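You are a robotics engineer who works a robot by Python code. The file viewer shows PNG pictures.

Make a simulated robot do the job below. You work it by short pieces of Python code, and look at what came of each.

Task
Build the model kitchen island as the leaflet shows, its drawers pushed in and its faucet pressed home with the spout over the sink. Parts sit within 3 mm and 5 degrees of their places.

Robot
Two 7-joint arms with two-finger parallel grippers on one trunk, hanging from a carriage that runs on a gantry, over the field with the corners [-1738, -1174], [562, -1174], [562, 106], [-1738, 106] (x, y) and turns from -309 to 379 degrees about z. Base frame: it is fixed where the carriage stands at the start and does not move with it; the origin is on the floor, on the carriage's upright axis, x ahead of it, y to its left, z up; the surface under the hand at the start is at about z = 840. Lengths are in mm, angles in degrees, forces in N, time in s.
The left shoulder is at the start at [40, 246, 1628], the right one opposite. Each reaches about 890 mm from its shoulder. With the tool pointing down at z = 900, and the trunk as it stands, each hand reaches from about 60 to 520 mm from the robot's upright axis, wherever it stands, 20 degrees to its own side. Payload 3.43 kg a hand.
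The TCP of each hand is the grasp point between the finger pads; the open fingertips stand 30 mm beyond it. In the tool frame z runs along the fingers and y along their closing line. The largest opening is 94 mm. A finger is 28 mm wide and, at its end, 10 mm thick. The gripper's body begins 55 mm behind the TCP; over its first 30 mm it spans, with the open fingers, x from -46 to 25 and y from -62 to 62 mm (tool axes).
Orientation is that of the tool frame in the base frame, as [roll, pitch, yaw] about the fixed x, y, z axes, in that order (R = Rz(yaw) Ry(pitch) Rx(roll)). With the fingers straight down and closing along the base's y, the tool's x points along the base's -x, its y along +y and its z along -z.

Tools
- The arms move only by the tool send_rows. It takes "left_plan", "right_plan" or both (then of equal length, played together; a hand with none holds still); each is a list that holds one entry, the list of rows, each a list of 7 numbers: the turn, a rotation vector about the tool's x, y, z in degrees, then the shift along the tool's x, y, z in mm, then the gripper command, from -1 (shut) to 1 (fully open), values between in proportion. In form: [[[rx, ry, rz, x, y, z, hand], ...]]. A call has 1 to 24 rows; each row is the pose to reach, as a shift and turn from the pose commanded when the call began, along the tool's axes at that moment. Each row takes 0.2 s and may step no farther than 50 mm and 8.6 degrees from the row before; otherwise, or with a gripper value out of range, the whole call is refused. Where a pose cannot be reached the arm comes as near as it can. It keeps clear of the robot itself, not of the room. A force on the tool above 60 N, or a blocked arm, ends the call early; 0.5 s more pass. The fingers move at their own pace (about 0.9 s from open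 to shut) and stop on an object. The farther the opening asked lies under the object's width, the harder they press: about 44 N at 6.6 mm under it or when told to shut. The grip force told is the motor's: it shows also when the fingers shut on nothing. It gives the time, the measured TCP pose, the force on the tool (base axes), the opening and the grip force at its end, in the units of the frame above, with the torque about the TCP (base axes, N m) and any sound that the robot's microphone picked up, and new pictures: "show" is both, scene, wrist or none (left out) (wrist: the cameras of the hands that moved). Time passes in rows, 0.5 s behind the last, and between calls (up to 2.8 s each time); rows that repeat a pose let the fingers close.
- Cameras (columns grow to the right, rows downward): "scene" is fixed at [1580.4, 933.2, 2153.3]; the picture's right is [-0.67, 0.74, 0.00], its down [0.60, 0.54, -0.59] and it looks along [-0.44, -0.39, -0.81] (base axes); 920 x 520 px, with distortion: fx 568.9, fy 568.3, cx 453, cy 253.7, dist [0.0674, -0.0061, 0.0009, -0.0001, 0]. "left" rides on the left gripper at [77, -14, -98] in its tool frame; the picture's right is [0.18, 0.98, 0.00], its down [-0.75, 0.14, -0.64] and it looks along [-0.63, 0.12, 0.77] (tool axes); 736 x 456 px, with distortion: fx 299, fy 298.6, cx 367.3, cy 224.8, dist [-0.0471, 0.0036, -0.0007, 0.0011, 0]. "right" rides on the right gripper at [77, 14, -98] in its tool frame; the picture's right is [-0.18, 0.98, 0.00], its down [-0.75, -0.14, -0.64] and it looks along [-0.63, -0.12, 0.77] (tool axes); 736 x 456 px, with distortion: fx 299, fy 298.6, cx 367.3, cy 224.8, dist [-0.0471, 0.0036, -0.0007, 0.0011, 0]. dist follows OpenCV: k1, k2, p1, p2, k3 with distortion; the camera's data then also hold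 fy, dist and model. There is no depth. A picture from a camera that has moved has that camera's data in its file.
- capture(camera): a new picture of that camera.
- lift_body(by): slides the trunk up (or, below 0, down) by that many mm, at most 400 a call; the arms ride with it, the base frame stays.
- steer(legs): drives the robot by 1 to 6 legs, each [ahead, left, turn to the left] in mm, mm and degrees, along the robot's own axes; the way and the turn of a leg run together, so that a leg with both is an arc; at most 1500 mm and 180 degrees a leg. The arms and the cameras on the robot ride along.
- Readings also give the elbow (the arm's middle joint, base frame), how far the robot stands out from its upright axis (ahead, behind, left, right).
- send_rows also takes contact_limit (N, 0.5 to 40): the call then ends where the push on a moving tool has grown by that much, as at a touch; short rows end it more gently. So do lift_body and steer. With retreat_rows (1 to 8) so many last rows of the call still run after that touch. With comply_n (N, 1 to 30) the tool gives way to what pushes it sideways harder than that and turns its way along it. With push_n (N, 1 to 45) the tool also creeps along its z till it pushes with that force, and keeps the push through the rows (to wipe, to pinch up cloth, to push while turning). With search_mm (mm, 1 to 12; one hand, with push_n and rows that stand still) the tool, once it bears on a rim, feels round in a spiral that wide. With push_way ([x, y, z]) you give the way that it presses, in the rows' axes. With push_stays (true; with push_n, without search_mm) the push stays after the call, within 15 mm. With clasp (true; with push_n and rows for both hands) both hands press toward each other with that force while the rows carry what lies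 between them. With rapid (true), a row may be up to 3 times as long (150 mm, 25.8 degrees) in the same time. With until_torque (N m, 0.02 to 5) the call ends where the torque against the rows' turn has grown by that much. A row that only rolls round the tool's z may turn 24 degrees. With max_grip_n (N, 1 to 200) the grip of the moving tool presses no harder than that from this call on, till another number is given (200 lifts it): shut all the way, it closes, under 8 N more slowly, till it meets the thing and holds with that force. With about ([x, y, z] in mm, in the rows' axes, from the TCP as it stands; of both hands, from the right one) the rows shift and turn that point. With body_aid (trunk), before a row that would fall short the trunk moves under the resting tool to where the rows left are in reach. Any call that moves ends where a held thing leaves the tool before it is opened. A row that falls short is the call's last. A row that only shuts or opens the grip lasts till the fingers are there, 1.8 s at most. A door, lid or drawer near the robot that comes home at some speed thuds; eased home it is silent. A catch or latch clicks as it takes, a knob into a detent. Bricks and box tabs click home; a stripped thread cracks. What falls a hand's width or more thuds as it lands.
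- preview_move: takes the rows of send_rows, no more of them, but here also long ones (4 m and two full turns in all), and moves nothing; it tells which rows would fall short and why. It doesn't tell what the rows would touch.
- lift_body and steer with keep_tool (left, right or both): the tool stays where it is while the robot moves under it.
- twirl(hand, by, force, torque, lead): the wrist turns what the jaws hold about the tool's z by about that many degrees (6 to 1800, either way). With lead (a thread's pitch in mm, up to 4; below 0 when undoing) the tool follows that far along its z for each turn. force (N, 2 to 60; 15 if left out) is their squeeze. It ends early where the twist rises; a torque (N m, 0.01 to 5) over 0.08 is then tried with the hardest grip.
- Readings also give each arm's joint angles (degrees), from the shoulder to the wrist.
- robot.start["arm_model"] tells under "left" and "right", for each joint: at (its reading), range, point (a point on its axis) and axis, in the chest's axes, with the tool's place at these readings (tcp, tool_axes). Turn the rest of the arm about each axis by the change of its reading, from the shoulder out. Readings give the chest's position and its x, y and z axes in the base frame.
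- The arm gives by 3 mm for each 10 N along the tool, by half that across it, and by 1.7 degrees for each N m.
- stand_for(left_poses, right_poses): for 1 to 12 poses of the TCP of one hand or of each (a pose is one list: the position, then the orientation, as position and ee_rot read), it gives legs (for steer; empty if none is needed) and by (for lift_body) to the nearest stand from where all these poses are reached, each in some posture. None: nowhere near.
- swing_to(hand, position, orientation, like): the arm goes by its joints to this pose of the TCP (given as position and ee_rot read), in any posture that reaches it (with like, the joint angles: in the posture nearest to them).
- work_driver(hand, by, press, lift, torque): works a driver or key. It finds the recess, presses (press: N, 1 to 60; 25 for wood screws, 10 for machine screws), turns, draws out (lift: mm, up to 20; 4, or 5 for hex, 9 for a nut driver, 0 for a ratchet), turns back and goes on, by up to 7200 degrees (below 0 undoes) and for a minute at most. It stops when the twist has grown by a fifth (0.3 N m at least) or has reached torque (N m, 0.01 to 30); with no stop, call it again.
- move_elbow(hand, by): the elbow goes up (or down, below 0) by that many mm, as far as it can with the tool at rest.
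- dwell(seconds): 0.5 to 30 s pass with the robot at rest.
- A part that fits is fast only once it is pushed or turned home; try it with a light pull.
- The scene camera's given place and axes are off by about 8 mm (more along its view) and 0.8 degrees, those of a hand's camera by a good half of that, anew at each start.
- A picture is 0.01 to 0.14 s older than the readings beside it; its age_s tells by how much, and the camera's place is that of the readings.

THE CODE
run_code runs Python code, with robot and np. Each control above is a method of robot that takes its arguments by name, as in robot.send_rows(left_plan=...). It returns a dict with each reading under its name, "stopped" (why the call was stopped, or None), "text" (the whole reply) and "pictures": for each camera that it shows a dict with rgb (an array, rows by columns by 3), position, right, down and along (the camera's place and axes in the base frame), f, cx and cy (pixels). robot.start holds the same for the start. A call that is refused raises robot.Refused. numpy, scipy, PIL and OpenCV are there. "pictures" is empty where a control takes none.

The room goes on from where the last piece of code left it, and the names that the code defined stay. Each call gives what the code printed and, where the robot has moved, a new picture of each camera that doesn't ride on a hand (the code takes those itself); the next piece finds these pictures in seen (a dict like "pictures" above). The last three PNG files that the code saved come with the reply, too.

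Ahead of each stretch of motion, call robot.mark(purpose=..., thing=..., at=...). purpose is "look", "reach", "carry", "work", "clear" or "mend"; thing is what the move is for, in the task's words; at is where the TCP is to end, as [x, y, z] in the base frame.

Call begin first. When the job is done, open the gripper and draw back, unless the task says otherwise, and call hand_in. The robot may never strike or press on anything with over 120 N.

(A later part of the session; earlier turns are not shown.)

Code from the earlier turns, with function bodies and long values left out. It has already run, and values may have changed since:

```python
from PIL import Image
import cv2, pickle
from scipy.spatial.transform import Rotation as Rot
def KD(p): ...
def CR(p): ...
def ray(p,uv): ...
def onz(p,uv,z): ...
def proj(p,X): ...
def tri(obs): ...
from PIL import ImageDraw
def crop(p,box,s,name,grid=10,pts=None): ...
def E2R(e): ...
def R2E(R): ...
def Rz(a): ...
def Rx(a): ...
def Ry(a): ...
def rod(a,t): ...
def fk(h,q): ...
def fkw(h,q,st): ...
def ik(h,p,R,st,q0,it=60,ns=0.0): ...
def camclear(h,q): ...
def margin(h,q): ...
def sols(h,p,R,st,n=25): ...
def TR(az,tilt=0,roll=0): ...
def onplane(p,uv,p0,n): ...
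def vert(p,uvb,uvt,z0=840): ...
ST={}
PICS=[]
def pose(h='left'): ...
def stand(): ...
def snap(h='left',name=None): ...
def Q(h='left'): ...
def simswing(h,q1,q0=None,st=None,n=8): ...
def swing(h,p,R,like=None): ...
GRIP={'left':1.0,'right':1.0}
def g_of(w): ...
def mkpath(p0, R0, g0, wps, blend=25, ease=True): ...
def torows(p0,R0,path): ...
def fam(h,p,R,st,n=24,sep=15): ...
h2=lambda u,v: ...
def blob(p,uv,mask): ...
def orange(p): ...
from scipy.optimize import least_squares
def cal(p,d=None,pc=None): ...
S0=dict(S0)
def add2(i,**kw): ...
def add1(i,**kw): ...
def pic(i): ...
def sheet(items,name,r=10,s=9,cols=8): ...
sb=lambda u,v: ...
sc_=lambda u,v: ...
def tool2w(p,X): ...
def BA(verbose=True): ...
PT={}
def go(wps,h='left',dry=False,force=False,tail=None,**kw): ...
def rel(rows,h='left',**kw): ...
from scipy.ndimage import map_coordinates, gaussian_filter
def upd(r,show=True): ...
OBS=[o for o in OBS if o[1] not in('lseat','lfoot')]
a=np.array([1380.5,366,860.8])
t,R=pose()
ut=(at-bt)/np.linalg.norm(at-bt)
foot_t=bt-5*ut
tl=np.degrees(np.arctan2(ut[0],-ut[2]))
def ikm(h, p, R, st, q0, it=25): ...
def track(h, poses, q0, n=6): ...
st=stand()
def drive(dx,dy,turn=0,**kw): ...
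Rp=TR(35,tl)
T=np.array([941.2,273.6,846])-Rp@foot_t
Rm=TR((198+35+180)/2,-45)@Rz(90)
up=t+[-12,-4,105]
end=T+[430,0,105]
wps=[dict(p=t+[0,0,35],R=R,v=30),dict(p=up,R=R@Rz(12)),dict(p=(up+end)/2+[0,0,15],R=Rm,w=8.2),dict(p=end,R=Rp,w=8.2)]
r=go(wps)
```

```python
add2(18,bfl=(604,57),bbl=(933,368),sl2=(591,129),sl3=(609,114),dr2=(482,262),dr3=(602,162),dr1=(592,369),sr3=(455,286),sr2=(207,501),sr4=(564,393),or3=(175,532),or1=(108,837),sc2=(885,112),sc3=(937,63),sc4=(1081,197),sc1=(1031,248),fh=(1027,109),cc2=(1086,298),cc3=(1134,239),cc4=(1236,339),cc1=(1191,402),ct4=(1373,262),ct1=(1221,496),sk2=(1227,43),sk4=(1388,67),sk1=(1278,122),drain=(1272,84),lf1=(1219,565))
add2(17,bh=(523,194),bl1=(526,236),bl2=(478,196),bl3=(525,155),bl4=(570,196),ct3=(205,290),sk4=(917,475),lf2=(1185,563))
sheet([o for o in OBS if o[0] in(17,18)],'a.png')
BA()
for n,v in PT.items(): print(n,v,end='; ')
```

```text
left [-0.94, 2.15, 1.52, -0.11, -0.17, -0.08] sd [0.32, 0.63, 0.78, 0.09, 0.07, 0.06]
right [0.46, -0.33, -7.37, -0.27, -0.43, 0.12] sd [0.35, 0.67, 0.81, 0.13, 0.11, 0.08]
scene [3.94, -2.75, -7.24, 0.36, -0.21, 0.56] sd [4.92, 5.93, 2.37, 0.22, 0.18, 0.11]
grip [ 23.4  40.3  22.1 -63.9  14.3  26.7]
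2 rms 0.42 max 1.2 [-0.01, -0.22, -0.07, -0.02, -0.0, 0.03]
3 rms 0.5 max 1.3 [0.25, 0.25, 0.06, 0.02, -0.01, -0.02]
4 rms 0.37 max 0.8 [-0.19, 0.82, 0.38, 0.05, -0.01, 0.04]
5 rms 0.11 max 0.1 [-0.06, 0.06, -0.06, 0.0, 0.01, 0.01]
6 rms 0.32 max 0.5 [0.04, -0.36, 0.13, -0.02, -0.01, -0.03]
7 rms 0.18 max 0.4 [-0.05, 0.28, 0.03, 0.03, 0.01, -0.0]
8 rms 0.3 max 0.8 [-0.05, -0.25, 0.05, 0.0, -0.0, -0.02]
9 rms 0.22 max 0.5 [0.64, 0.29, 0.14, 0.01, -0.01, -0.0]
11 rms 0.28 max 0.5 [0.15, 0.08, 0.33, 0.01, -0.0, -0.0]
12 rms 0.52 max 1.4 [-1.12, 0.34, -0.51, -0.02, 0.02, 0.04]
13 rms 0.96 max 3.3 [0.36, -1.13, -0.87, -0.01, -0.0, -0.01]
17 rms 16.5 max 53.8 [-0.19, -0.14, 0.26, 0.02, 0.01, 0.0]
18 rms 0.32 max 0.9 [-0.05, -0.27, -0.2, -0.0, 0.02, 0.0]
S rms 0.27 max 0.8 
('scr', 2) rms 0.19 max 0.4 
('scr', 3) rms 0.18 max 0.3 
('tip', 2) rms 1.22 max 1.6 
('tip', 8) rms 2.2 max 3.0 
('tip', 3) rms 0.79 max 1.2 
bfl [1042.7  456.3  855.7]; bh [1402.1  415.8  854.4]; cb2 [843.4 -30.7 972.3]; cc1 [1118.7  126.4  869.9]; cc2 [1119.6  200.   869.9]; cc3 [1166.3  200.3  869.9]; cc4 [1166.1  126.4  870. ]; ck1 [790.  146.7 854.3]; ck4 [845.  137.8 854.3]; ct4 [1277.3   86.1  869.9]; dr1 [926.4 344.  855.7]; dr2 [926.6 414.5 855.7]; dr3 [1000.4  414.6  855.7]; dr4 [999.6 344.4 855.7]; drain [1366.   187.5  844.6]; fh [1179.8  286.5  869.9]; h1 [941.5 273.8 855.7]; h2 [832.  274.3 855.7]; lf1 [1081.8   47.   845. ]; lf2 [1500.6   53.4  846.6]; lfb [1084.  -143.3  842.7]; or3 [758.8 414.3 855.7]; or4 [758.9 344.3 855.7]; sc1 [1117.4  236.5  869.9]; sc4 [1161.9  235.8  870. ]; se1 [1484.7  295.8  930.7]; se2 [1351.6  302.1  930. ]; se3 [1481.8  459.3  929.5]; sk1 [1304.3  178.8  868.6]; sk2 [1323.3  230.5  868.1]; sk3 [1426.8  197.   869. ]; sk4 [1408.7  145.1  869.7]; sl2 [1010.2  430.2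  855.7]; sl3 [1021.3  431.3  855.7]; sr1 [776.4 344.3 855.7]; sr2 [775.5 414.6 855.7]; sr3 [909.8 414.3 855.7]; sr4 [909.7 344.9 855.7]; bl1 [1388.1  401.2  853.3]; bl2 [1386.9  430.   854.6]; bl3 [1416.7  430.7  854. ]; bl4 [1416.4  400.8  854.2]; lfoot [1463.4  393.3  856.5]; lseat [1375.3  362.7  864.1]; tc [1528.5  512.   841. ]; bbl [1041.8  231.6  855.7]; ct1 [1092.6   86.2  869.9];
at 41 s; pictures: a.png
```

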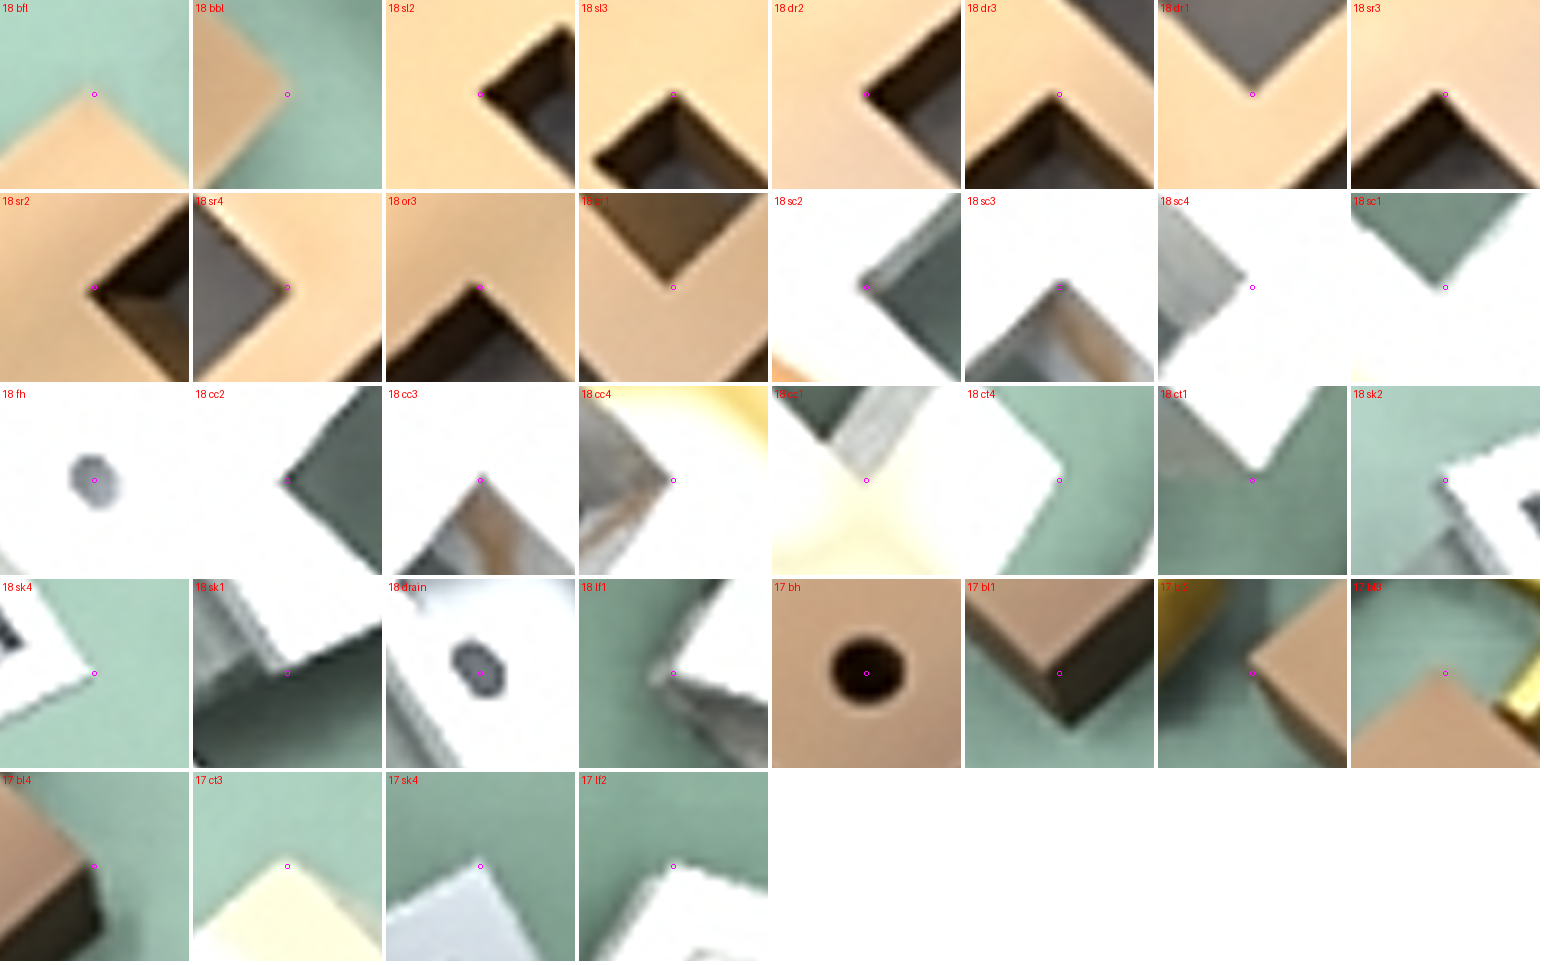

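```python
OBS=[(i,'sk3' if (i,n)==(17,'sk4') else n,uv) for i,n,uv in OBS if (i,n) not in[(13,'se1'),(13,'bl3'),(17,'bl1'),(12,'se1'),(17,'ct3')]]
BA(); 
def boxpts(lo,hi): return np.array([[x,y,z] for x in(lo[0],hi[0]) for y in(lo[1],hi[1]) for z in(lo[2],hi[2])],float)
def fillhull(m,c,X,val=1,pad=0):
    X=np.array(X); X=X[(X-c['position'])@c['along']>15]
    if len(X)<3: return
    uv=np.clip(proj(c,X),-3000,3000); h=cv2.convexHull(np.round(uv*16).astype(np.int32)); cv2.fillConvexPoly(m,h,val,shift=4)
    if pad: cv2.polylines(m,[h],True,val,2*pad,shift=4)
def gmask(p):
    m=np.zeros(p['rgb'].shape[:2],np.uint8)
    if p.get('cam','scene')=='scene': return m
    c=cal(p)
    poly=np.array([(340,505),(1165,598),(1255,762),(1240,785),(1330,912),(95,912),(235,700),(228,668)])/2
    if p['cam']=='right': poly=np.array([(365,590),(1105,505),(1195,680),(1325,912),(215,912),(300,730)])/2
    cv2.fillPoly(m,[poly.astype(np.int32)],1)
    w=p['w']/2
    for s in(-1,1):
        fillhull(m,c,tool2w(p,boxpts((-15,s*(w-1),10),(15,s*(w+12),30))),1,2)
        fillhull(m,c,tool2w(p,boxpts((-16,s*(w-2),-55),(16,s*(w+18),15))),1,2)
        fillhull(m,c,tool2w(p,boxpts((-18,s*(w+2),-70),(19,s*(w+21),-44))),1,2)
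    return m
def seg(a,b,n=None,m=0.08):
    a=np.array(a,float);b=np.array(b,float); n=n or 12; return a+(b-a)*np.linspace(m,1-m,n)[:,None]
def rect(x0,x1,y0,y1,z,n=12): return [seg((x0,y0,z),(x1,y0,z),n),seg((x1,y0,z),(x1,y1,z),n),seg((x1,y1,z),(x0,y1,z),n),seg((x0,y1,z),(x0,y0,z),n)]
def circ(x,y,z,r,n=32): t=np.linspace(0,2*np.pi,n,endpoint=False); return np.c_[x+r*np.cos(t),y+r*np.sin(t),np.full(n,z)]
def lin(p):
    if 'lin' not in p: p['lin']=np.stack([gaussian_filter(p['rgb'][...,k].astype(float),0.6) for k in range(3)],-1)
    return p['lin']
def findedge(p,uv,nrm,r,thr=5):
    ts=np.arange(-r-1,r+1.01,.25); tg=np.c_[-nrm[:,1],nrm[:,0]]; I=lin(p); prof=0
    for o in(-1,0,1):
        pts=uv[:,None,:]+nrm[:,None,:]*ts[None,:,None]+o*tg[:,None,:]
        prof=prof+np.stack([map_coordinates(I[...,k],[pts[...,1],pts[...,0]],order=1,mode='nearest') for k in range(3)],-1)/3
    g=np.linalg.norm(prof[:,4:]-prof[:,:-4],axis=2); t=ts[2:-2]
    pk=np.zeros_like(g,bool); pk[:,1:-1]=(g[:,1:-1]>=g[:,:-2])&(g[:,1:-1]>g[:,2:])
    sc=np.where(pk,np.sqrt(g)*np.exp(-.5*(t/(r*.8))**2),0); k=sc.argmax(1); i=np.arange(len(k)); k=np.clip(k,1,g.shape[1]-2)
    a,b,c=g[i,k-1],g[i,k],g[i,k+1]; off=np.clip(.5*(a-c)/np.minimum(a-2*b+c,-1e-6),-1,1)*.25
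    return t[k]+off,(b>thr)&(sc.max(1)>0)
def efit(model,x0,views,sig,radii=(4,3,2,1.5),name=None,zoom=None,shift=0.0,verbose=True,occl=None):
    # model(x,view index)->list of polylines (world); views: list of pictures; shift: sd (mm) of a free shift per picture
    x0=np.array(x0,float); nx=len(x0); x=np.r_[x0,np.zeros(3*len(views))]; cams=[cal(p) for p in views]; masks=[gmask(p)|p.get('mask',0) for p in views]
    sig=np.array(sig,float)
    for r in radii:
        data=[]
        for j,(p,c) in enumerate(zip(views,cams)):
            pl=model(x[:nx],j); sh=x[nx+3*j:nx+3*j+3]; X=np.concatenate(pl)+sh; uv=proj(c,X)
            tg=np.concatenate([np.gradient(proj(c,l+sh),axis=0) for l in pl]); tg/=np.linalg.norm(tg,axis=1)[:,None]+1e-9; nrm=np.c_[-tg[:,1],tg[:,0]]
            H,W=masks[j].shape; cc=(X-c['position'])@CR(c).T
            ok=(uv[:,0]>3)&(uv[:,0]<W-4)&(uv[:,1]>3)&(uv[:,1]<H-4)&(cc[:,2]>20)&(np.hypot(cc[:,0],cc[:,1])<1.7*cc[:,2])
            ok[ok]&=masks[j][uv[ok,1].round().astype(int),uv[ok,0].round().astype(int)]==0
            if occl is not None: ok&=~occl(x[:nx],j,X-sh,c['position']-sh)
            d,good=findedge(p,uv,nrm,r); vis=ok.copy(); ok&=good; data.append((ok,uv+nrm*d[:,None],nrm,vis))
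        def res(x,full=False):
            out=[]
            for j,c in enumerate(cams):
                ok,tgt,nrm,_=data[j]
                if ok.sum()==0: out.append(np.zeros(0)); continue
                uv=proj(c,(np.concatenate(model(x[:nx],j))+x[nx+3*j:nx+3*j+3])[ok]); out.append(((uv-tgt[ok])*nrm[ok]).sum(1))
            if full: return out
            return np.r_[np.concatenate(out)/.5,(x[:nx]-x0)/sig,x[nx:]/max(shift,1e-3)*3]
        s=least_squares(res,x,loss='cauchy',f_scale=1.5,x_scale=np.r_[np.minimum(sig,1),np.full(3*len(views),max(min(shift,1),1e-3))]); x=s.x
    sd=np.sqrt(np.diag(np.linalg.pinv(s.jac.T@s.jac)))[:nx]; rs=res(x,True)
    if verbose:
        print('fit',np.round(x[:nx],2).tolist()); print('sd ',np.round(sd,2).tolist())
        print('views',[(len(e),round(float(np.median(np.abs(e))),2) if len(e) else None,x[nx+3*j:nx+3*j+3].round(1).tolist()) for j,e in enumerate(rs)])
    if name:
        ims=[]
        for j,(p,c) in enumerate(zip(views,cams)):
            ok,tgt,nrm,vis=data[j]
            if vis.sum()<2: continue
            uv=proj(c,(np.concatenate(model(x[:nx],j))+x[nx+3*j:nx+3*j+3])[vis]); H,W=masks[j].shape
            lo=np.maximum(uv.min(0)-15,0).astype(int); hi=np.minimum(uv.max(0)+15,[W,H]).astype(int); sc=min((zoom or (1400 if len(views)==1 else 780))/max(hi-lo),9)
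            im=Image.fromarray(p['rgb']).crop((*lo,*hi)).resize(tuple(((hi-lo)*sc).round().astype(int)),Image.BICUBIC); d=ImageDraw.Draw(im)
            for (u_,v_),k in zip((uv-lo+.5)*sc,ok[vis]): d.ellipse([u_-1.2,v_-1.2,u_+1.2,v_+1.2],fill=(255,0,0) if k else (0,255,255))
            ims.append(im)
        cols=min(2,len(ims)); w=max(i.width for i in ims); rows=[ims[k:k+cols] for k in range(0,len(ims),cols)]
        out=Image.new('RGB',(w*cols,sum(max(i.height for i in r_) for r_ in rows)),'white'); y=0
        for r_ in rows:
            for k,i in enumerate(r_): out.paste(i,(k*w,y))
            y+=max(i.height for i in r_)
        out.save(name)
    return x[:nx]
def board(x,j=0):
    cx,cy,z,yaw,y0,y1,d0,d1,s0,s1,o0,o1,e0,e1,ey0,ey1,bx,by0,by1,hx,hy,hr=x
    L=rect(d0,d1,y0,y1,0)+rect(s0,s1,y0,y1,0,16)+rect(o0,o1,y0,y1,0)+[circ(k*hx,hy,0,hr) for k in(-1,0,1)]
    for s in(-1,1): L+=[seg((s*e,ey0,0),(s*e,ey1,0),20) for e in(e0,e1)]+[seg((s*e0,y,0),(s*e1,y,0),3,.3) for y in(ey0,ey1)]
    L+=[seg((-bx,y,0),(bx,y,0),30) for y in(by0,by1)]+[seg((s*bx,by0,0),(s*bx,by1,0),3,.3) for s in(-1,1)]
    return [l@Rz(yaw).T+[cx,cy,z] for l in L]
m=np.zeros((456,736),np.uint8); cv2.circle(m,(400,125),76,1,-1); PICS[18]['mask']=m
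B0=[832,344.3,855.5,0, 0,70.2, 94.5,168.2,-56,77.7,-167,-73, 178.5,189,-88,86.5, 170,-18,-10, 109.5,-70.3,20.5]
BX=efit(board,B0,[PICS[2],PICS[3],PICS[18],S0],[3,3,3,1,.001]+[3]*17,name='a.png',shift=.7)
```

```text
left [-1.03, 2.18, 1.72, -0.1, -0.17, -0.04] sd [0.31, 0.63, 0.76, 0.09, 0.07, 0.06]
right [0.62, -0.29, -7.19, -0.25, -0.48, 0.13] sd [0.35, 0.66, 0.79, 0.13, 0.11, 0.08]
scene [4.23, -1.85, -7.51, 0.38, -0.22, 0.58] sd [4.94, 5.9, 2.35, 0.21, 0.18, 0.11]
grip [ 23.   40.5  22.2 -63.6  14.2  26.8]
2 rms 0.41 max 1.2 [0.01, -0.24, -0.04, -0.02, -0.01, 0.02]
3 rms 0.49 max 1.3 [0.22, 0.21, 0.09, 0.02, -0.01, -0.02]
4 rms 0.36 max 0.8 [-0.26, 0.68, 0.35, 0.05, -0.01, 0.03]
5 rms 0.11 max 0.1 [-0.06, 0.06, -0.06, 0.0, 0.01, 0.01]
6 rms 0.25 max 0.3 [0.02, -0.28, 0.1, -0.02, -0.01, -0.02]
7 rms 0.22 max 0.3 [-0.01, 0.34, 0.09, 0.03, 0.0, -0.0]
8 rms 0.28 max 0.6 [-0.15, -0.33, 0.2, -0.01, -0.0, -0.02]
9 rms 0.15 max 0.3 [0.46, 0.2, 0.28, 0.01, -0.01, 0.0]
11 rms 0.17 max 0.3 [0.13, 0.17, 0.41, 0.01, -0.0, -0.01]
12 rms 0.53 max 1.3 [-1.22, 0.12, -0.42, -0.01, 0.02, 0.02]
13 rms 0.23 max 0.6 [0.25, -0.98, -0.74, -0.01, -0.0, -0.01]
17 rms 0.3 max 0.5 [0.13, 0.21, -0.22, 0.02, 0.01, 0.0]
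18 rms 0.31 max 0.9 [-0.02, -0.45, -0.22, -0.01, 0.02, -0.01]
S rms 0.27 max 0.9 
('scr', 2) rms 0.23 max 0.4 
('scr', 3) rms 0.18 max 0.3 
('tip', 2) rms 1.21 max 1.6 
('tip', 8) rms 2.17 max 2.9 
('tip', 3) rms 0.82 max 1.3 
fit [832.8, 344.11, 856.42, 0.01, 0.0, 70.44, 93.32, 167.7, -57.31, 77.13, -167.86, -73.44, 176.78, 189.07, -97.84, 86.4, 170.78, -17.92, -9.58, 109.59, -69.89, 19.14]
sd  [0.17, 0.25, 0.35, 0.02, 0.0, 0.11, 0.14, 0.19, 0.12, 0.14, 0.2, 0.13, 0.17, 0.18, 0.28, 0.23, 0.29, 0.12, 0.12, 0.16, 0.14, 0.07]
views [(245, 0.13, [0.0, 0.1, 0.1]), (143, 0.12, [-0.1, -0.5, -1.6]), (170, 0.09, [-0.1, 0.3, 0.1]), (414, 0.05, [0.7, -0.2, -0.0])]
at 41 s; pictures: a.png
```

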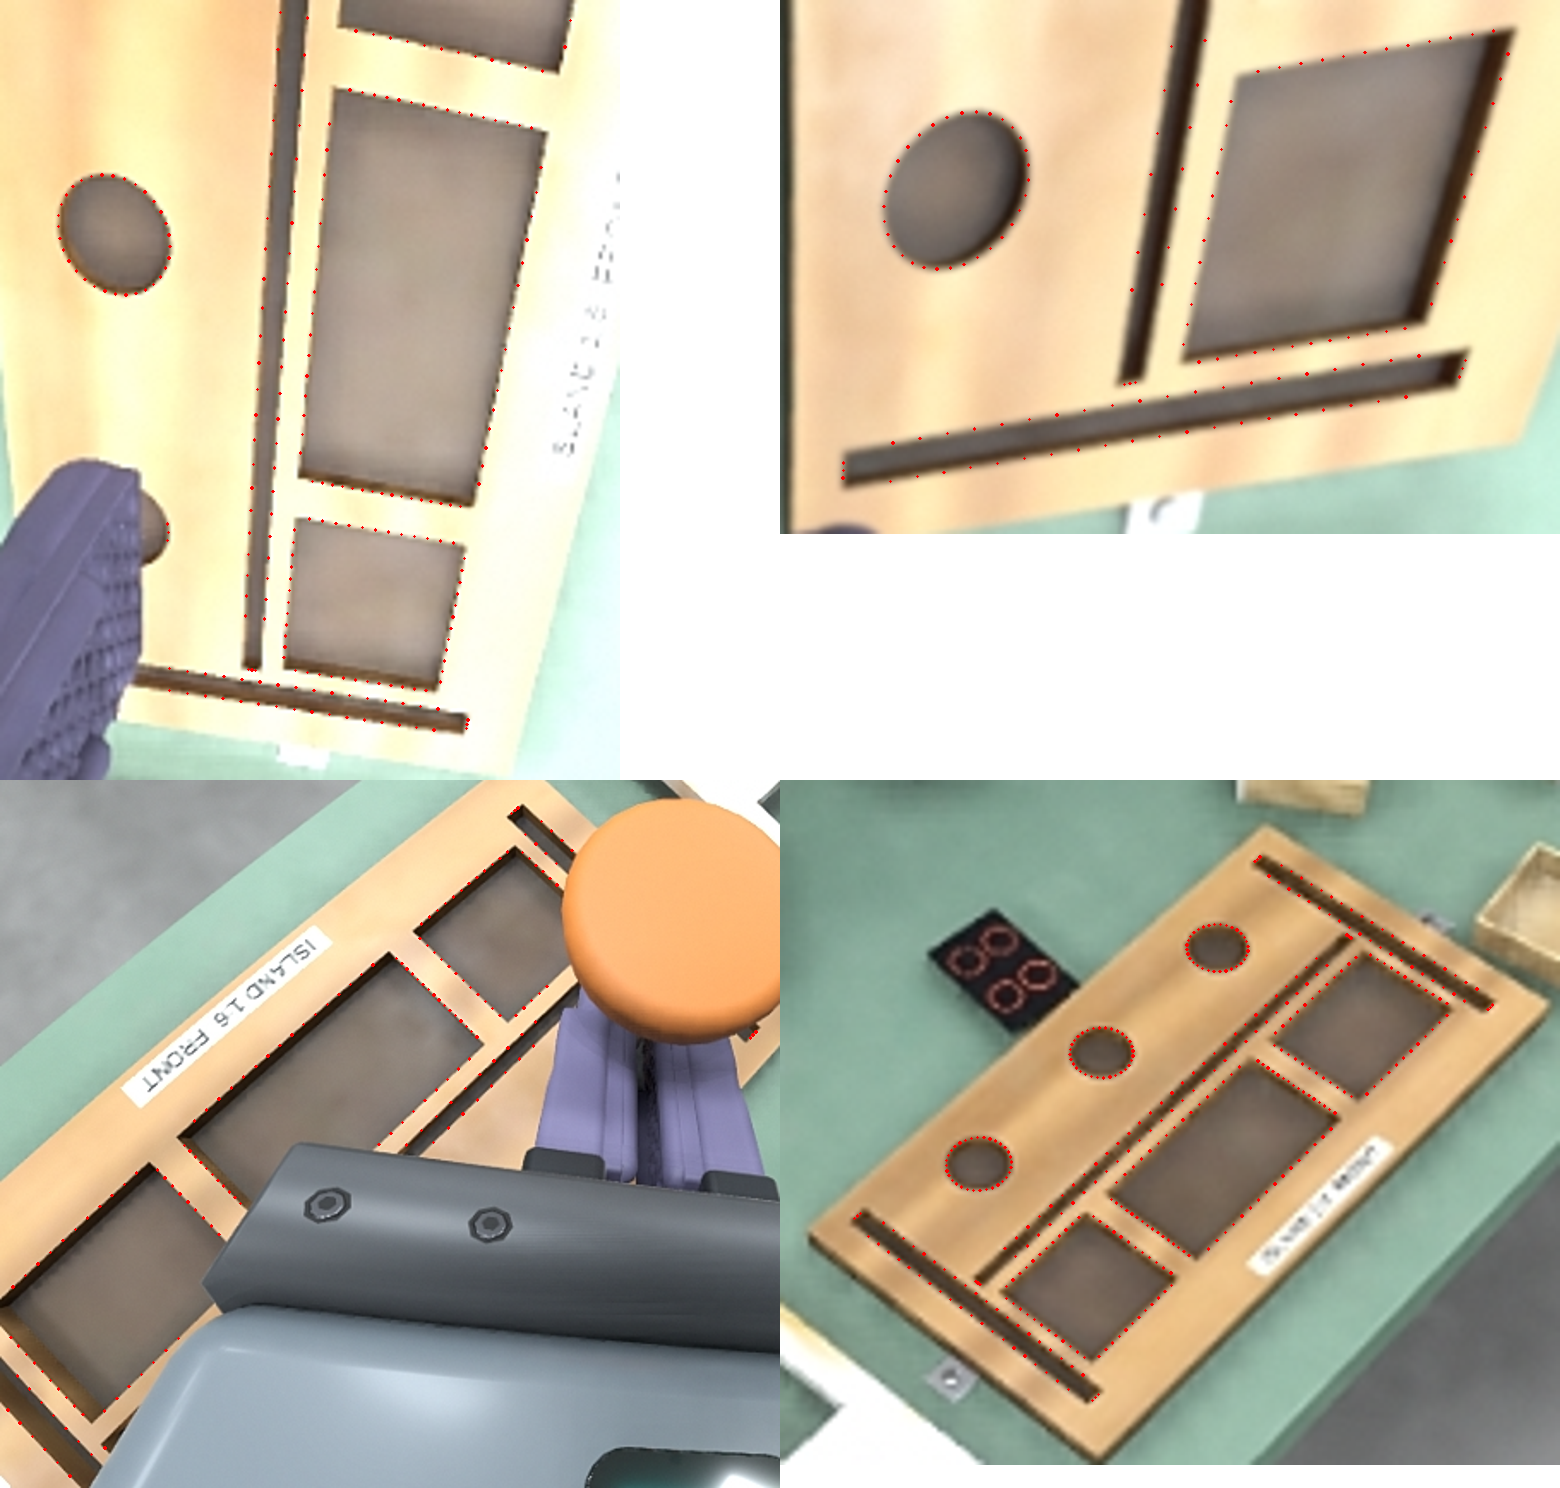

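```python
def disc_sil(c,ax,Rr,h,re,cam,n=14):
    ax=np.array(ax,float)/np.linalg.norm(ax); v=cam-c; e1=v-ax*(v@ax); d=np.linalg.norm(e1); e1/=d; e2=np.cross(ax,e1); out=[]
    a0=np.arccos(np.clip(Rr/d,-1,.999))
    for lo,hi in[(-a0+.15,a0-.15),(a0+.15,2*np.pi-a0-.15)]:
        ph=np.linspace(lo,hi,n); e=np.outer(np.cos(ph),e1)+np.outer(np.sin(ph),e2); X=c+Rr*e
        for _ in range(3):
            w=cam-X; th=np.arctan(-(e*w).sum(1)/(w@ax)); X=c+(Rr-re)*e+np.outer(np.sign(th)*(h-re),ax)+re*(e*np.cos(th)[:,None]+np.outer(np.sin(th),ax))
        out.append(X)
    return out
def cyl_sil(a,b,r,cam,n=8):
    a=np.array(a,float);b=np.array(b,float); ax=(b-a)/np.linalg.norm(b-a); v=cam-a; e1=v-ax*(v@ax); d=np.linalg.norm(e1); e1/=d; e2=np.cross(ax,e1); k=r/d
    return [seg(a+r*(k*e1+s*np.sqrt(1-k*k)*e2),b+r*(k*e1+s*np.sqrt(1-k*k)*e2),n) for s in(-1,1)]
def stool(f,ax,D,cam,parts='fst'):
    rf,hf,rs,hs,re,H,r=D; L=[]
    if 'f' in parts: L+=disc_sil(f+ax*hf,ax,rf,hf,1.,cam)
    if 's' in parts: L+=disc_sil(f+ax*(H-hs),ax,rs,hs,re,cam)
    if 't' in parts: L+=cyl_sil(f+ax*32,f+ax*(H-32),r,cam)
    return L
EZ=np.array([0,0,1.])
V=[PICS[8],PICS[12],PICS[13],PICS[7],S0]
mod=lambda x,j:stool(np.array(x[:3]),EZ,x[3:],cal(V[j])['position'])
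xs=efit(mod,[1484.7,295.8,841,18.5,5,20,5.5,4,95,4.2],V,[3,3,3,2,2,2,2,1,4,.5],radii=(6,4,3,2,1.5),name='a.png',shift=1.,zoom=500)
```

```text
fit [1485.31, 296.34, 841.57, 18.58, 5.07, 19.84, 5.39, 1.27, 95.41, 4.83]
sd  [0.32, 0.3, 0.41, 0.12, 0.14, 0.28, 0.13, 0.68, 0.29, 0.05]
views [(63, 0.1, [-0.3, 0.4, -0.4]), (60, 0.12, [0.2, -0.2, 0.6]), (70, 0.21, [0.2, 1.3, 0.1]), (72, 0.12, [-0.2, -1.0, -0.0]), (70, 0.17, [0.1, -0.0, -0.0])]
at 41 s; pictures: a.png
```

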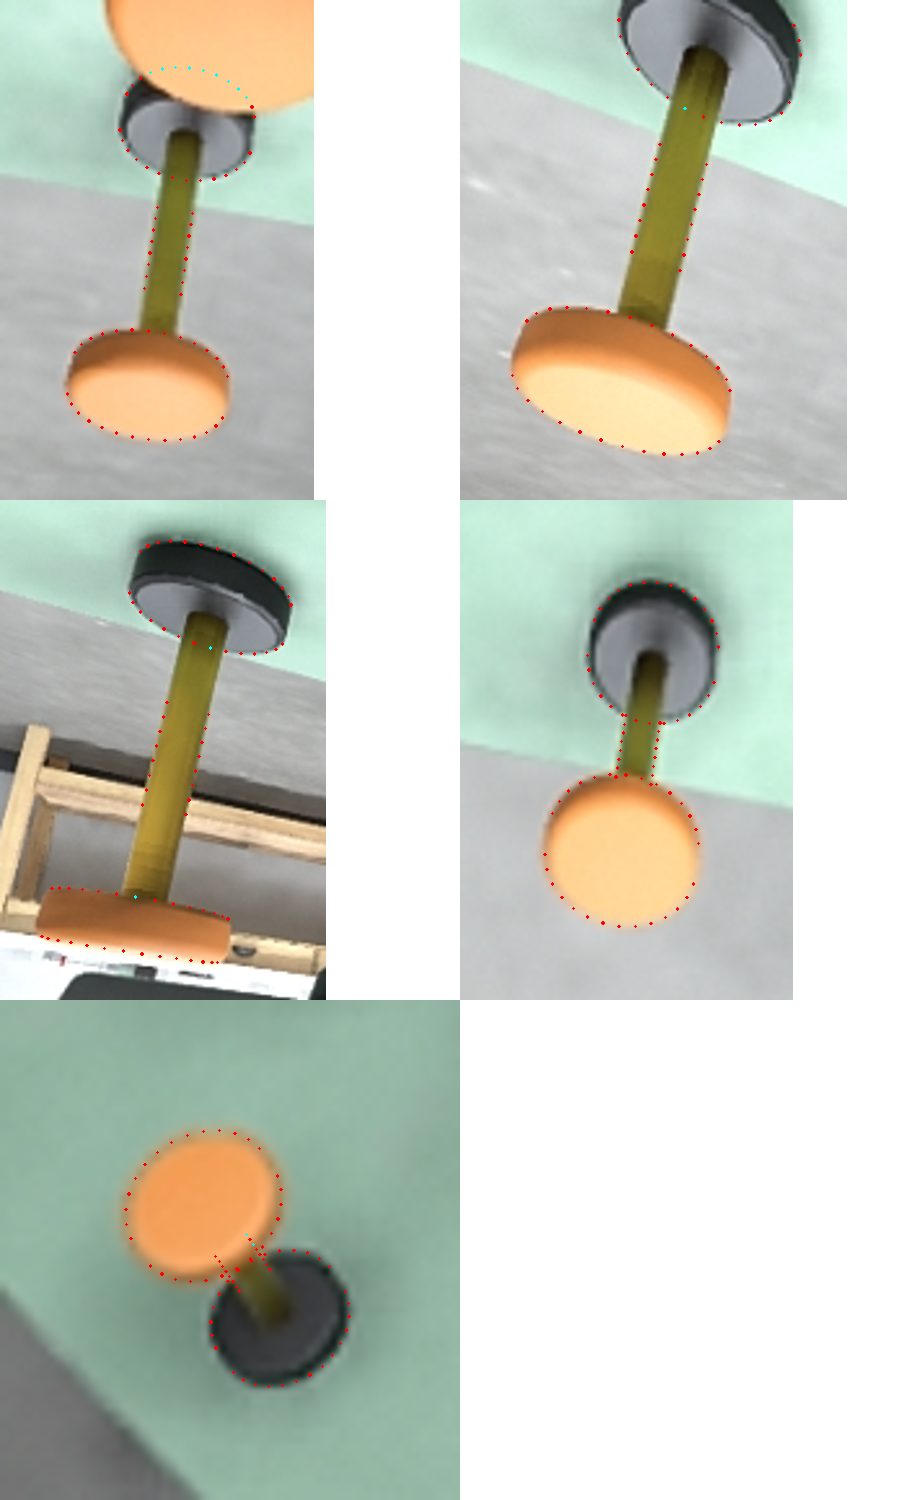

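```python
SD=np.array([18.6,5.07,20.0,5.5,2.5,95.4,4.8])
Sx=snap('scene'); p18=PICS[18]; ph=dict(p18); ph.pop('mask'); ph['w']=300
t,R=p18['tcp']
def axt(x): return np.array([np.sin(np.radians(x[3]))*np.cos(np.radians(x[4])),np.sin(np.radians(x[4])),-np.cos(np.radians(x[3]))*np.cos(np.radians(x[4]))])
V=[ph,Sx]
mod=lambda x,j:stool(t+R@x[:3],R@axt(x),SD,cal(V[j])['position'],'s' if j==0 else 'fs')
xh=efit(mod,[*foot_t,tl,0],V,[3,.4,3,.7,.3],radii=(6,4,3,2,1.5),name='a.png',shift=.5,zoom=600)
print(foot_t,tl,'foot world',t+R@xh[:3],R@axt(xh)*100)
```

```text
pic 19 scene
fit [-21.49, -0.35, 45.47, 47.82, -0.05]
sd  [0.41, 0.31, 0.46, 0.38, 0.21]
views [(28, 0.28, [-0.1, 0.0, 0.0]), (53, 0.24, [0.1, 0.0, -0.0])]
[-25.3   0.   43.3] 49.12085412044966 foot world [934.5 286.  951.9] [ -2.1  -1.7 100. ]
at 41 s; pictures: a.png
```

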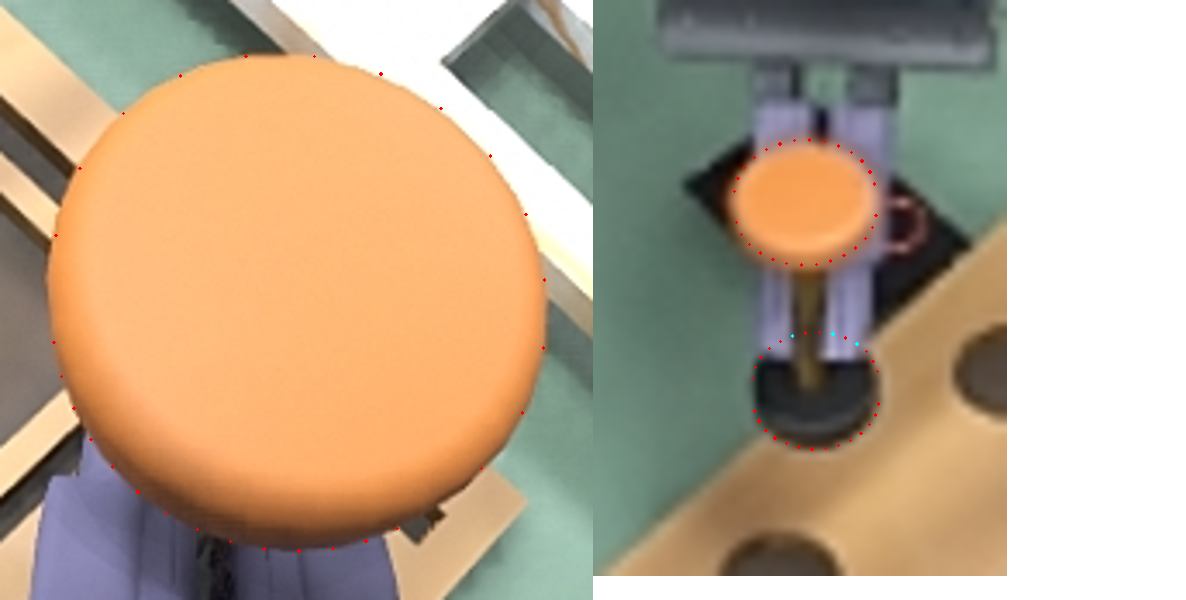

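```python
for k in [11,13,15,16]:
    pp=dict(PICS[k]); pp['w']=300 if k>=15 else pp['w']; c=cal(pp)
    uu=np.array([-np.cos(np.radians(18.2)),-np.sin(np.radians(18.2)),.0165])
    mod=lambda x,j:disc_sil(x[:3],uu,20,5.5,2.5,c['position'],20)
    x=efit(mod,a,[pp],[5,5,5],radii=(8,6,4,2,1.5),verbose=False); tt,RR=pp['tcp']; print(k,x,'tool',RR.T@(x-tt),'cam',c['position'],'dist',np.linalg.norm(x-c['position']))
print('seat tool from in-hand fit',xh[:3]+axt(xh)*89.9)
```

```text
11 [1378.1  363.6  862.7] tool [ 6.4 63.5 66. ] cam [1248.2  286.8  983.5] dist 193.256785561128
13 [1379.4  365.7  862.8] tool [40.2  2.  35.4] cam [1277.8  315.7  943.5] dist 139.0215998593902
15 [1380.6  365.9  861.5] tool [37.9 -0.5 -3.2] cam [1301.7  326.6  912. ] dist 101.58091678591718
16 [1380.1  365.2  860.7] tool [ 43.1   3.4 -15.7] cam [1313.   325.2  905.5] dist 90.07645065210401
seat tool from in-hand fit [ 45.1  -0.4 -14.9]
at 41 s; pictures: none, as the robot has not moved
```

```python
for k,pp in enumerate(PICS):
    if pp['cam']=='left':
        tt,RR=pp['tcp']; print(k,RR.T@(pp['position']-tt),(RR.T@pp['along']).round(4).tolist(),(RR.T@pp['right']).round(4).tolist())
r=robot.capture(camera='left'); print(r['text'],r['taken'],r['pictures']['left']['position'],PICS[18]['position'])
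for k in [16,17,18]:
    pp=dict(PICS[k]); pp['w']=300; pp.pop('mask',0); c=cal(pp); tt,RR=pp['tcp']
    mod=lambda x,j:disc_sil(tt+RR@x[:3],RR@ut,20,5.5,2.5,c['position'],20)
    x=efit(mod,[44,1,-15],[pp],[5,5,5],radii=(12,8,6,4,2,1.5),name='abc'[k-16]+'.png',zoom=500)
```

```text
0 [ 76.2 -12.5 -98.4] [-0.6289, 0.1182, 0.7685] [0.1843, 0.9829, -0.0004]
2 [ 77.3 -14.8 -98.5] [-0.6309, 0.1186, 0.7668] [0.1844, 0.9829, -0.0002]
4 [ 75.5 -13.6 -98.2] [-0.6307, 0.1179, 0.7671] [0.1834, 0.983, -0.0003]
6 [ 77.9 -13.3 -98. ] [-0.6314, 0.1183, 0.7664] [0.1846, 0.9829, 0.0003]
7 [ 75.9 -14.8 -98.9] [-0.6306, 0.1186, 0.7671] [0.1841, 0.983, -0.0007]
8 [ 74.9 -14.  -97.4] [-0.6316, 0.1191, 0.7662] [0.1853, 0.9827, 0.0002]
9 [ 76.  -13.6 -97.9] [-0.6302, 0.1174, 0.7675] [0.184, 0.9829, 0.0008]
11 [ 76.  -13.6 -97.9] [-0.6302, 0.1174, 0.7675] [0.184, 0.9829, 0.0008]
12 [ 75.7 -14.3 -98. ] [-0.6316, 0.1163, 0.7665] [0.1829, 0.9831, 0.0015]
13 [ 77.1 -13.5 -98.4] [-0.6334, 0.1197, 0.7645] [0.1853, 0.9827, -0.0003]
15 [ 75.2 -12.9 -97.8] [-0.6331, 0.1182, 0.7651] [0.1838, 0.9829, 0.0004]
16 [ 75.5 -13.4 -99. ] [-0.6312, 0.1163, 0.7669] [0.1839, 0.983, 0.0023]
17 [ 78.5 -15.5 -98.1] [-0.6319, 0.1195, 0.7659] [0.1854, 0.9826, -0.0003]
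18 [ 78.4 -14.9 -97.7] [-0.6287, 0.119, 0.7685] [0.1839, 0.9829, -0.0019]
taken  [ 890.9  271.6 1120.9] [ 890.9  271.6 1120.9]
fit [42.13, 0.55, -16.64]
sd  [0.05, 0.05, 0.11]
views [(40, 0.19, [0.0, -0.0, 0.0])]
fit [45.05, -1.25, -15.8]
sd  [0.05, 0.04, 0.1]
views [(40, 0.15, [-0.0, 0.0, 0.0])]
fit [45.27, -0.61, -15.22]
sd  [0.05, 0.05, 0.11]
views [(40, 0.2, [-0.0, 0.0, 0.0])]
at 41 s; pictures: a.png, b.png, c.png
```

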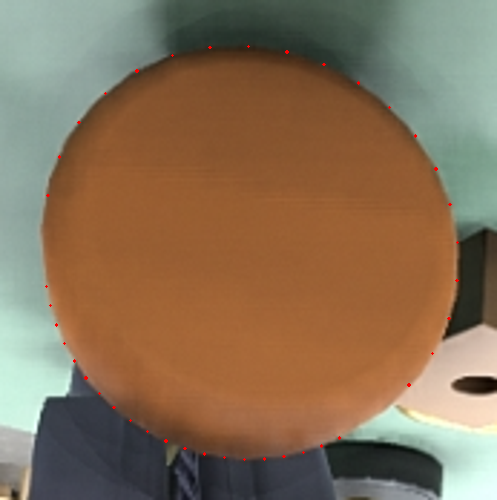

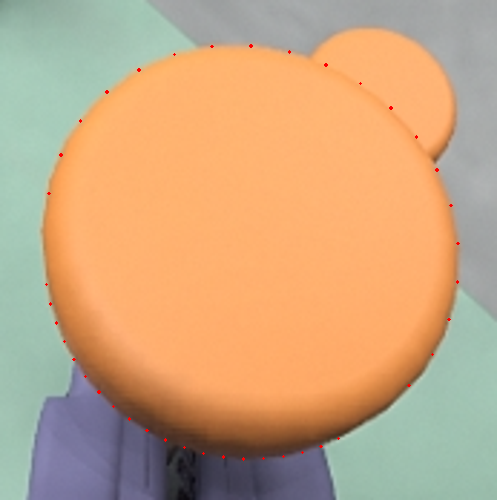

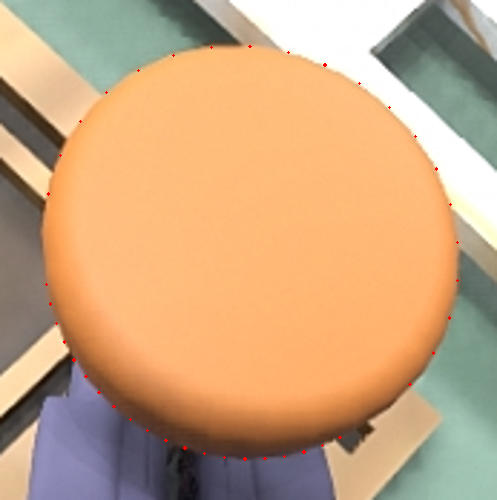

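```python
MOUNT={}
for h in['left','right']:
    ps=[p for p in PICS if p['cam']==h]
    MOUNT[h]=(np.array([76.7,-14. if h=='left' else 14.,-98.2]),Rot.from_matrix([p['tcp'][1].T@CR(p).T for p in ps]).mean().as_matrix())
def setpose(p,t,R):
    m,Rm=MOUNT[p['cam']]; Rc=R@Rm; p.update(tcp=(t,R),position=t+R@m,right=Rc[:,0],down=Rc[:,1],along=Rc[:,2]); return p
def fuse(p,t,R):
    m,Rm=MOUNT[p['cam']]; R2=Rot.from_matrix([R,CR(p).T@Rm.T]).mean().as_matrix(); return (t+p['position']-R2@m)/2,R2
for p in PICS:
    if p['cam']!='scene': p['raw']=(p['tcp'],p['position'].copy()); setpose(p,*fuse(p,*p['tcp']))
EST={}
def rawpose(h): return np.array(ST[h+'_position'],float),E2R(ST[h+'_ee_rot'])
def sense(h='left',pred=None,var=None):
    p=dict(robot.capture(camera=h)['pictures'][h]); p['cam']=h; t,R=fuse(p,*rawpose(h)); v=.3
    if pred is not None and np.linalg.norm(pred-t)<2+3*np.sqrt(var):
        k=var/(var+v); t=pred+k*(t-pred); v=var*(1-k)
    EST[h]=[t,R,v,ST['clock']]
def pose(h='left'):
    if h not in EST or EST[h][3]!=ST['clock']: sense(h)
    return EST[h][0].copy(),EST[h][1].copy()
def snap(h='left',name=None):
    p=dict(robot.capture(camera=h)['pictures'][h]); p['cam']=h
    if h!='scene': setpose(p,*pose(h)); p['w']=ST[h+'_gripper_width']
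    PICS.append(p)
    if name: Image.fromarray(p['rgb']).resize((1472,912) if h!='scene' else (1840,1040),Image.BICUBIC).save(name)
    print('pic',len(PICS)-1,h); return p
def go(wps,h='left',dry=False,force=False,tail=None,**kw):
    if isinstance(wps,dict): wps=[wps]
    p0,R0=pose(h); ps,Rs,v0=p0,R0,EST[h][2]; path=mkpath(p0,R0,GRIP[h],wps)
    for g in tail or []: path.append((path[-1][0],path[-1][1],path[-1][2] if g is None else g))
    rows=torows(p0,R0,path)
    pr=rows if len(rows)<=24 else [rows[i] for i in np.round(np.linspace(0,len(rows)-1,24)).astype(int)]
    t=robot.preview_move(**{h+'_plan':[pr]})['text']
    if dry or ('every row' not in t and not force):
        print('rows',len(rows),'PREVIEW:',t)
        if dry: return path
        raise RuntimeError('preview failed')
    for ch in np.array_split(np.arange(len(path)),int(np.ceil(len(path)/24))):
        sub=[path[i] for i in ch]
        r=upd(robot.send_rows(**{h+'_plan':[torows(p0,R0,sub)]},**kw)); p0,R0,GRIP[h]=sub[-1]
        if r['stopped']: break
    free=not r['stopped'] and np.linalg.norm(ST[h+'_contact_force'])<2.5 and not({'push_n','comply_n'}&set(kw))
    var=v0+(.15+.006*np.linalg.norm(p0-ps)+.02*np.degrees(Rot.from_matrix(Rs.T@R0).magnitude()))**2
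    sense(h,p0 if free else None,var); p,R=pose(h); print('   est',p,'err',p-p0,np.degrees(Rot.from_matrix(R@R0.T).as_rotvec()),'T',ST[h+'_ft_torque'])
    return r
def _upd(r,show=True):
    for k,v in r.items():
        if k not in('pictures','text','stopped'): ST[k]=v
    if show:
        print('t',r.get('clock'),'stopped:',r['stopped'],'| L',r.get('left_position'),r.get('left_ee_rot'),'F',r.get('left_contact_force'),'w',r.get('left_gripper_width'),r.get('left_grip_force'),'q',r.get('left_joint angles'),'elb',r.get('left_elbow'))
        for k in r:
            if k not in robot.start and not k.startswith(('right_mean','left joints allow','right joints allow','stopped in')): print('   ',k,':',r[k])
    return r
BA()
BX=efit(board,BX,[PICS[2],PICS[3],PICS[18],S0],[3,3,3,1,.001]+[3]*17,shift=1.2)
```

```text
left [-1.44, 1.48, 1.97, -0.12, -0.16, -0.01] sd [0.29, 0.61, 0.74, 0.08, 0.06, 0.05]
right [0.74, 0.66, -6.33, -0.1, -0.5, 0.09] sd [0.33, 0.64, 0.77, 0.13, 0.11, 0.08]
scene [3.83, -2.16, -7.04, 0.37, -0.21, 0.58] sd [4.9, 5.9, 2.34, 0.21, 0.18, 0.11]
grip [ 23.8  39.7  21.8 -63.5  14.6  27.4]
2 rms 0.42 max 1.3 [-0.23, -0.35, -0.09, -0.03, 0.01, 0.02]
3 rms 0.5 max 1.2 [0.17, 0.19, 0.36, 0.02, -0.02, -0.02]
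4 rms 0.36 max 0.9 [0.02, 0.38, 0.15, 0.02, -0.01, 0.01]
5 rms 0.17 max 0.2 [-0.1, 0.08, -0.09, 0.0, 0.01, 0.01]
6 rms 0.15 max 0.2 [-0.01, -0.2, 0.05, -0.01, -0.0, -0.02]
7 rms 0.25 max 0.4 [-0.05, 0.21, 0.12, 0.02, 0.0, -0.01]
8 rms 0.29 max 0.7 [0.37, -0.26, 0.36, -0.01, -0.03, -0.01]
9 rms 0.15 max 0.3 [0.44, 0.3, 0.1, 0.02, -0.01, 0.0]
11 rms 0.17 max 0.3 [0.09, 0.18, 0.3, 0.01, -0.0, -0.0]
12 rms 0.51 max 1.2 [-0.84, 0.05, -0.38, -0.01, 0.02, 0.02]
13 rms 0.18 max 0.4 [-0.06, -0.34, -0.88, -0.01, 0.0, -0.0]
17 rms 0.28 max 0.5 [-0.11, 0.03, -0.18, 0.01, 0.01, 0.0]
18 rms 0.32 max 0.9 [0.14, -0.32, -0.08, -0.01, -0.01, -0.02]
S rms 0.26 max 0.8 
('scr', 2) rms 0.27 max 0.5 
('scr', 3) rms 0.18 max 0.3 
('tip', 2) rms 0.34 max 0.6 
('tip', 8) rms 1.14 max 2.2 
('tip', 3) rms 0.58 max 0.9 
fit [832.52, 343.94, 855.74, -0.02, 0.0, 70.4, 93.43, 167.72, -57.19, 77.24, -167.89, -73.32, 176.8, 189.09, -97.88, 86.29, 170.82, -17.91, -9.58, 109.73, -69.86, 19.13]
sd  [0.41, 0.32, 0.47, 0.02, 0.0, 0.11, 0.15, 0.2, 0.13, 0.14, 0.21, 0.14, 0.18, 0.19, 0.32, 0.23, 0.29, 0.12, 0.12, 0.17, 0.15, 0.07]
views [(246, 0.14, [0.3, 0.4, 0.2]), (143, 0.11, [-0.3, -0.5, -1.6]), (169, 0.07, [-0.6, 0.2, 0.1]), (414, 0.06, [0.5, -0.2, -0.1])]
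at 41 s; pictures: none, as the robot has not moved
```

```python
def segocc(cam,X,lo,hi,R=np.eye(3),o=np.zeros(3),eps=0.6):
    # is the sight line from cam to X cut by the box (in frame R,o)?
    c=(cam-o)@R; Y=(X-o)@R; d=Y-c; d=np.where(np.abs(d)<1e-9,1e-9,d); lo=np.array(lo,float);hi=np.array(hi,float)
    t1=(lo-c)/d;t2=(hi-c)/d; tn=np.minimum(t1,t2).max(1); tf=np.maximum(t1,t2).min(1); Ln=np.linalg.norm(d,axis=1)
    return (tn<np.minimum(tf,1)-eps/Ln)&(tf>0)
SOLID=[]   # world boxes that hide the board
def locate(p,model=None,update=True,name=None,sig=.7,radii=(4,3,2,1.5),verbose=True):
    t,R=p['tcp']; L=model if model is not None else board(BX)
    mod=lambda x,j:[(l-t)@Rot.from_rotvec(np.radians(x[3:])).as_matrix().T+t+x[:3] for l in L]
    def oc(x,j,X,cam):
        o=np.zeros(len(X),bool)
        for lo,hi in SOLID: o|=segocc(cam,X-x[:3],lo,hi,eps=1.5)
        return o
    x=efit(mod,np.zeros(6),[p],[sig]*3+[.06]*3,radii=radii,name=name,verbose=verbose,occl=oc)
    Rc=Rot.from_rotvec(np.radians(x[3:])).as_matrix(); setpose(p,t-Rc.T@x[:3],Rc.T@R)
    if update: EST[p['cam']]=[p['tcp'][0],p['tcp'][1],.06,ST['clock']]
    return x
locate(p18); t,R=pose()
ph=dict(p18); ph.pop('mask'); ph['w']=300; V=[ph,Sx]
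mod=lambda x,j:stool(t+R@x[:3],R@axt(x),SD,cal(V[j])['position'],'s' if j==0 else 'fs')
xh=efit(mod,[*foot_t,49.06,0],V,[3,.4,3,.5,.3],radii=(6,4,3,2,1.5),shift=.3)
print('foot world',t+R@xh[:3],R@axt(xh)*100)
t6,R6=PICS[16]['tcp']; print('lying z of foot and seat centre',(t6+R6@(xh[:3]+5*axt(xh)))[2],(t6+R6@(xh[:3]+89.9*axt(xh)))[2])
```

```text
fit [-0.45, 0.24, 0.08, 0.01, 0.02, 0.03]
sd  [0.17, 0.16, 0.18, 0.05, 0.04, 0.03]
views [(169, 0.08, [-0.0, 0.0, 0.0])]
fit [-23.45, -0.32, 45.01, 48.12, 0.09]
sd  [0.36, 0.3, 0.44, 0.35, 0.2]
views [(28, 0.27, [-0.0, -0.0, 0.0]), (54, 0.29, [0.0, 0.0, -0.0])]
foot world [934.2 285.6 951.1] [ -1.7  -1.7 100. ]
lying z of foot and seat centre 857.7395146801297 860.5130677416844
at 41 s; pictures: none, as the robot has not moved
```

```python
seat_t=xh[:3]+89.9*axt(xh); tl=48.7; ut=axt([0,0,0,tl,0]); foot_t=seat_t-89.9*ut; print(foot_t)
HOLE=[np.array([BX[0]+k*BX[19],BX[1]+BX[20]+k*BX[19]*np.radians(BX[3]),BX[2]]) for k in(1,0,-1)]; print(HOLE)
Rp=TR(36,tl); T=HOLE[0]+[0,0,4]-Rp@foot_t
go([dict(p=T+[0,0,30],R=Rp),dict(p=T,v=18)])
p=snap('left'); p['mask']=PICS[18]['mask']; locate(p,name='b.png'); Sx=snap('scene'); t,R=pose(); print('foot',t+R@foot_t-HOLE[0])
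cs=cal(Sx); f0=t+R@foot_t
x=efit(lambda x,j:[l for l in disc_sil(x[:3]+5*EZ,EZ,18.6,5.07,1,cs['position'],24)],f0,[Sx],[3,3,.3],name='a.png',zoom=700,radii=(2,1.5,1)); print(x-HOLE[0])
```

```text
[-24.1  -0.2  44.3]
[array([942.3, 274. , 855.7]), array([832.5, 274.1, 855.7]), array([722.8, 274.1, 855.7])]
t 42.2 stopped: None | L [925.4, 263.9, 907.0] [-179.7, -48.6, 35.6] F [0.2, 0.2, -0.2] w 8.4 25.0 q [-25.3, 41.6, 24.1, 86.1, 7.3, -70.9, -99.7] elb [516.8, 376.6, 1114.0]
   est [926.7 264.  907.1] err [-1.5  0.3  0. ] [ 0.1  0.2 -0.1] T [0.0, 0.02, 0.02]
pic 20 left
fit [1.0, 0.31, 0.32, 0.03, 0.01, 0.03]
sd  [0.12, 0.07, 0.14, 0.05, 0.04, 0.03]
views [(160, 0.14, [0.0, 0.0, 0.0])]
pic 21 scene
foot [-2.6  0.   3.7]
fit [944.13, 276.86, 859.43]
sd  [0.53, 0.41, 0.3]
views [(42, 0.18, [0.0, 0.0, -0.0])]
[1.9 2.8 3.7]
at 42 s; pictures: scene, b.png, a.png
```

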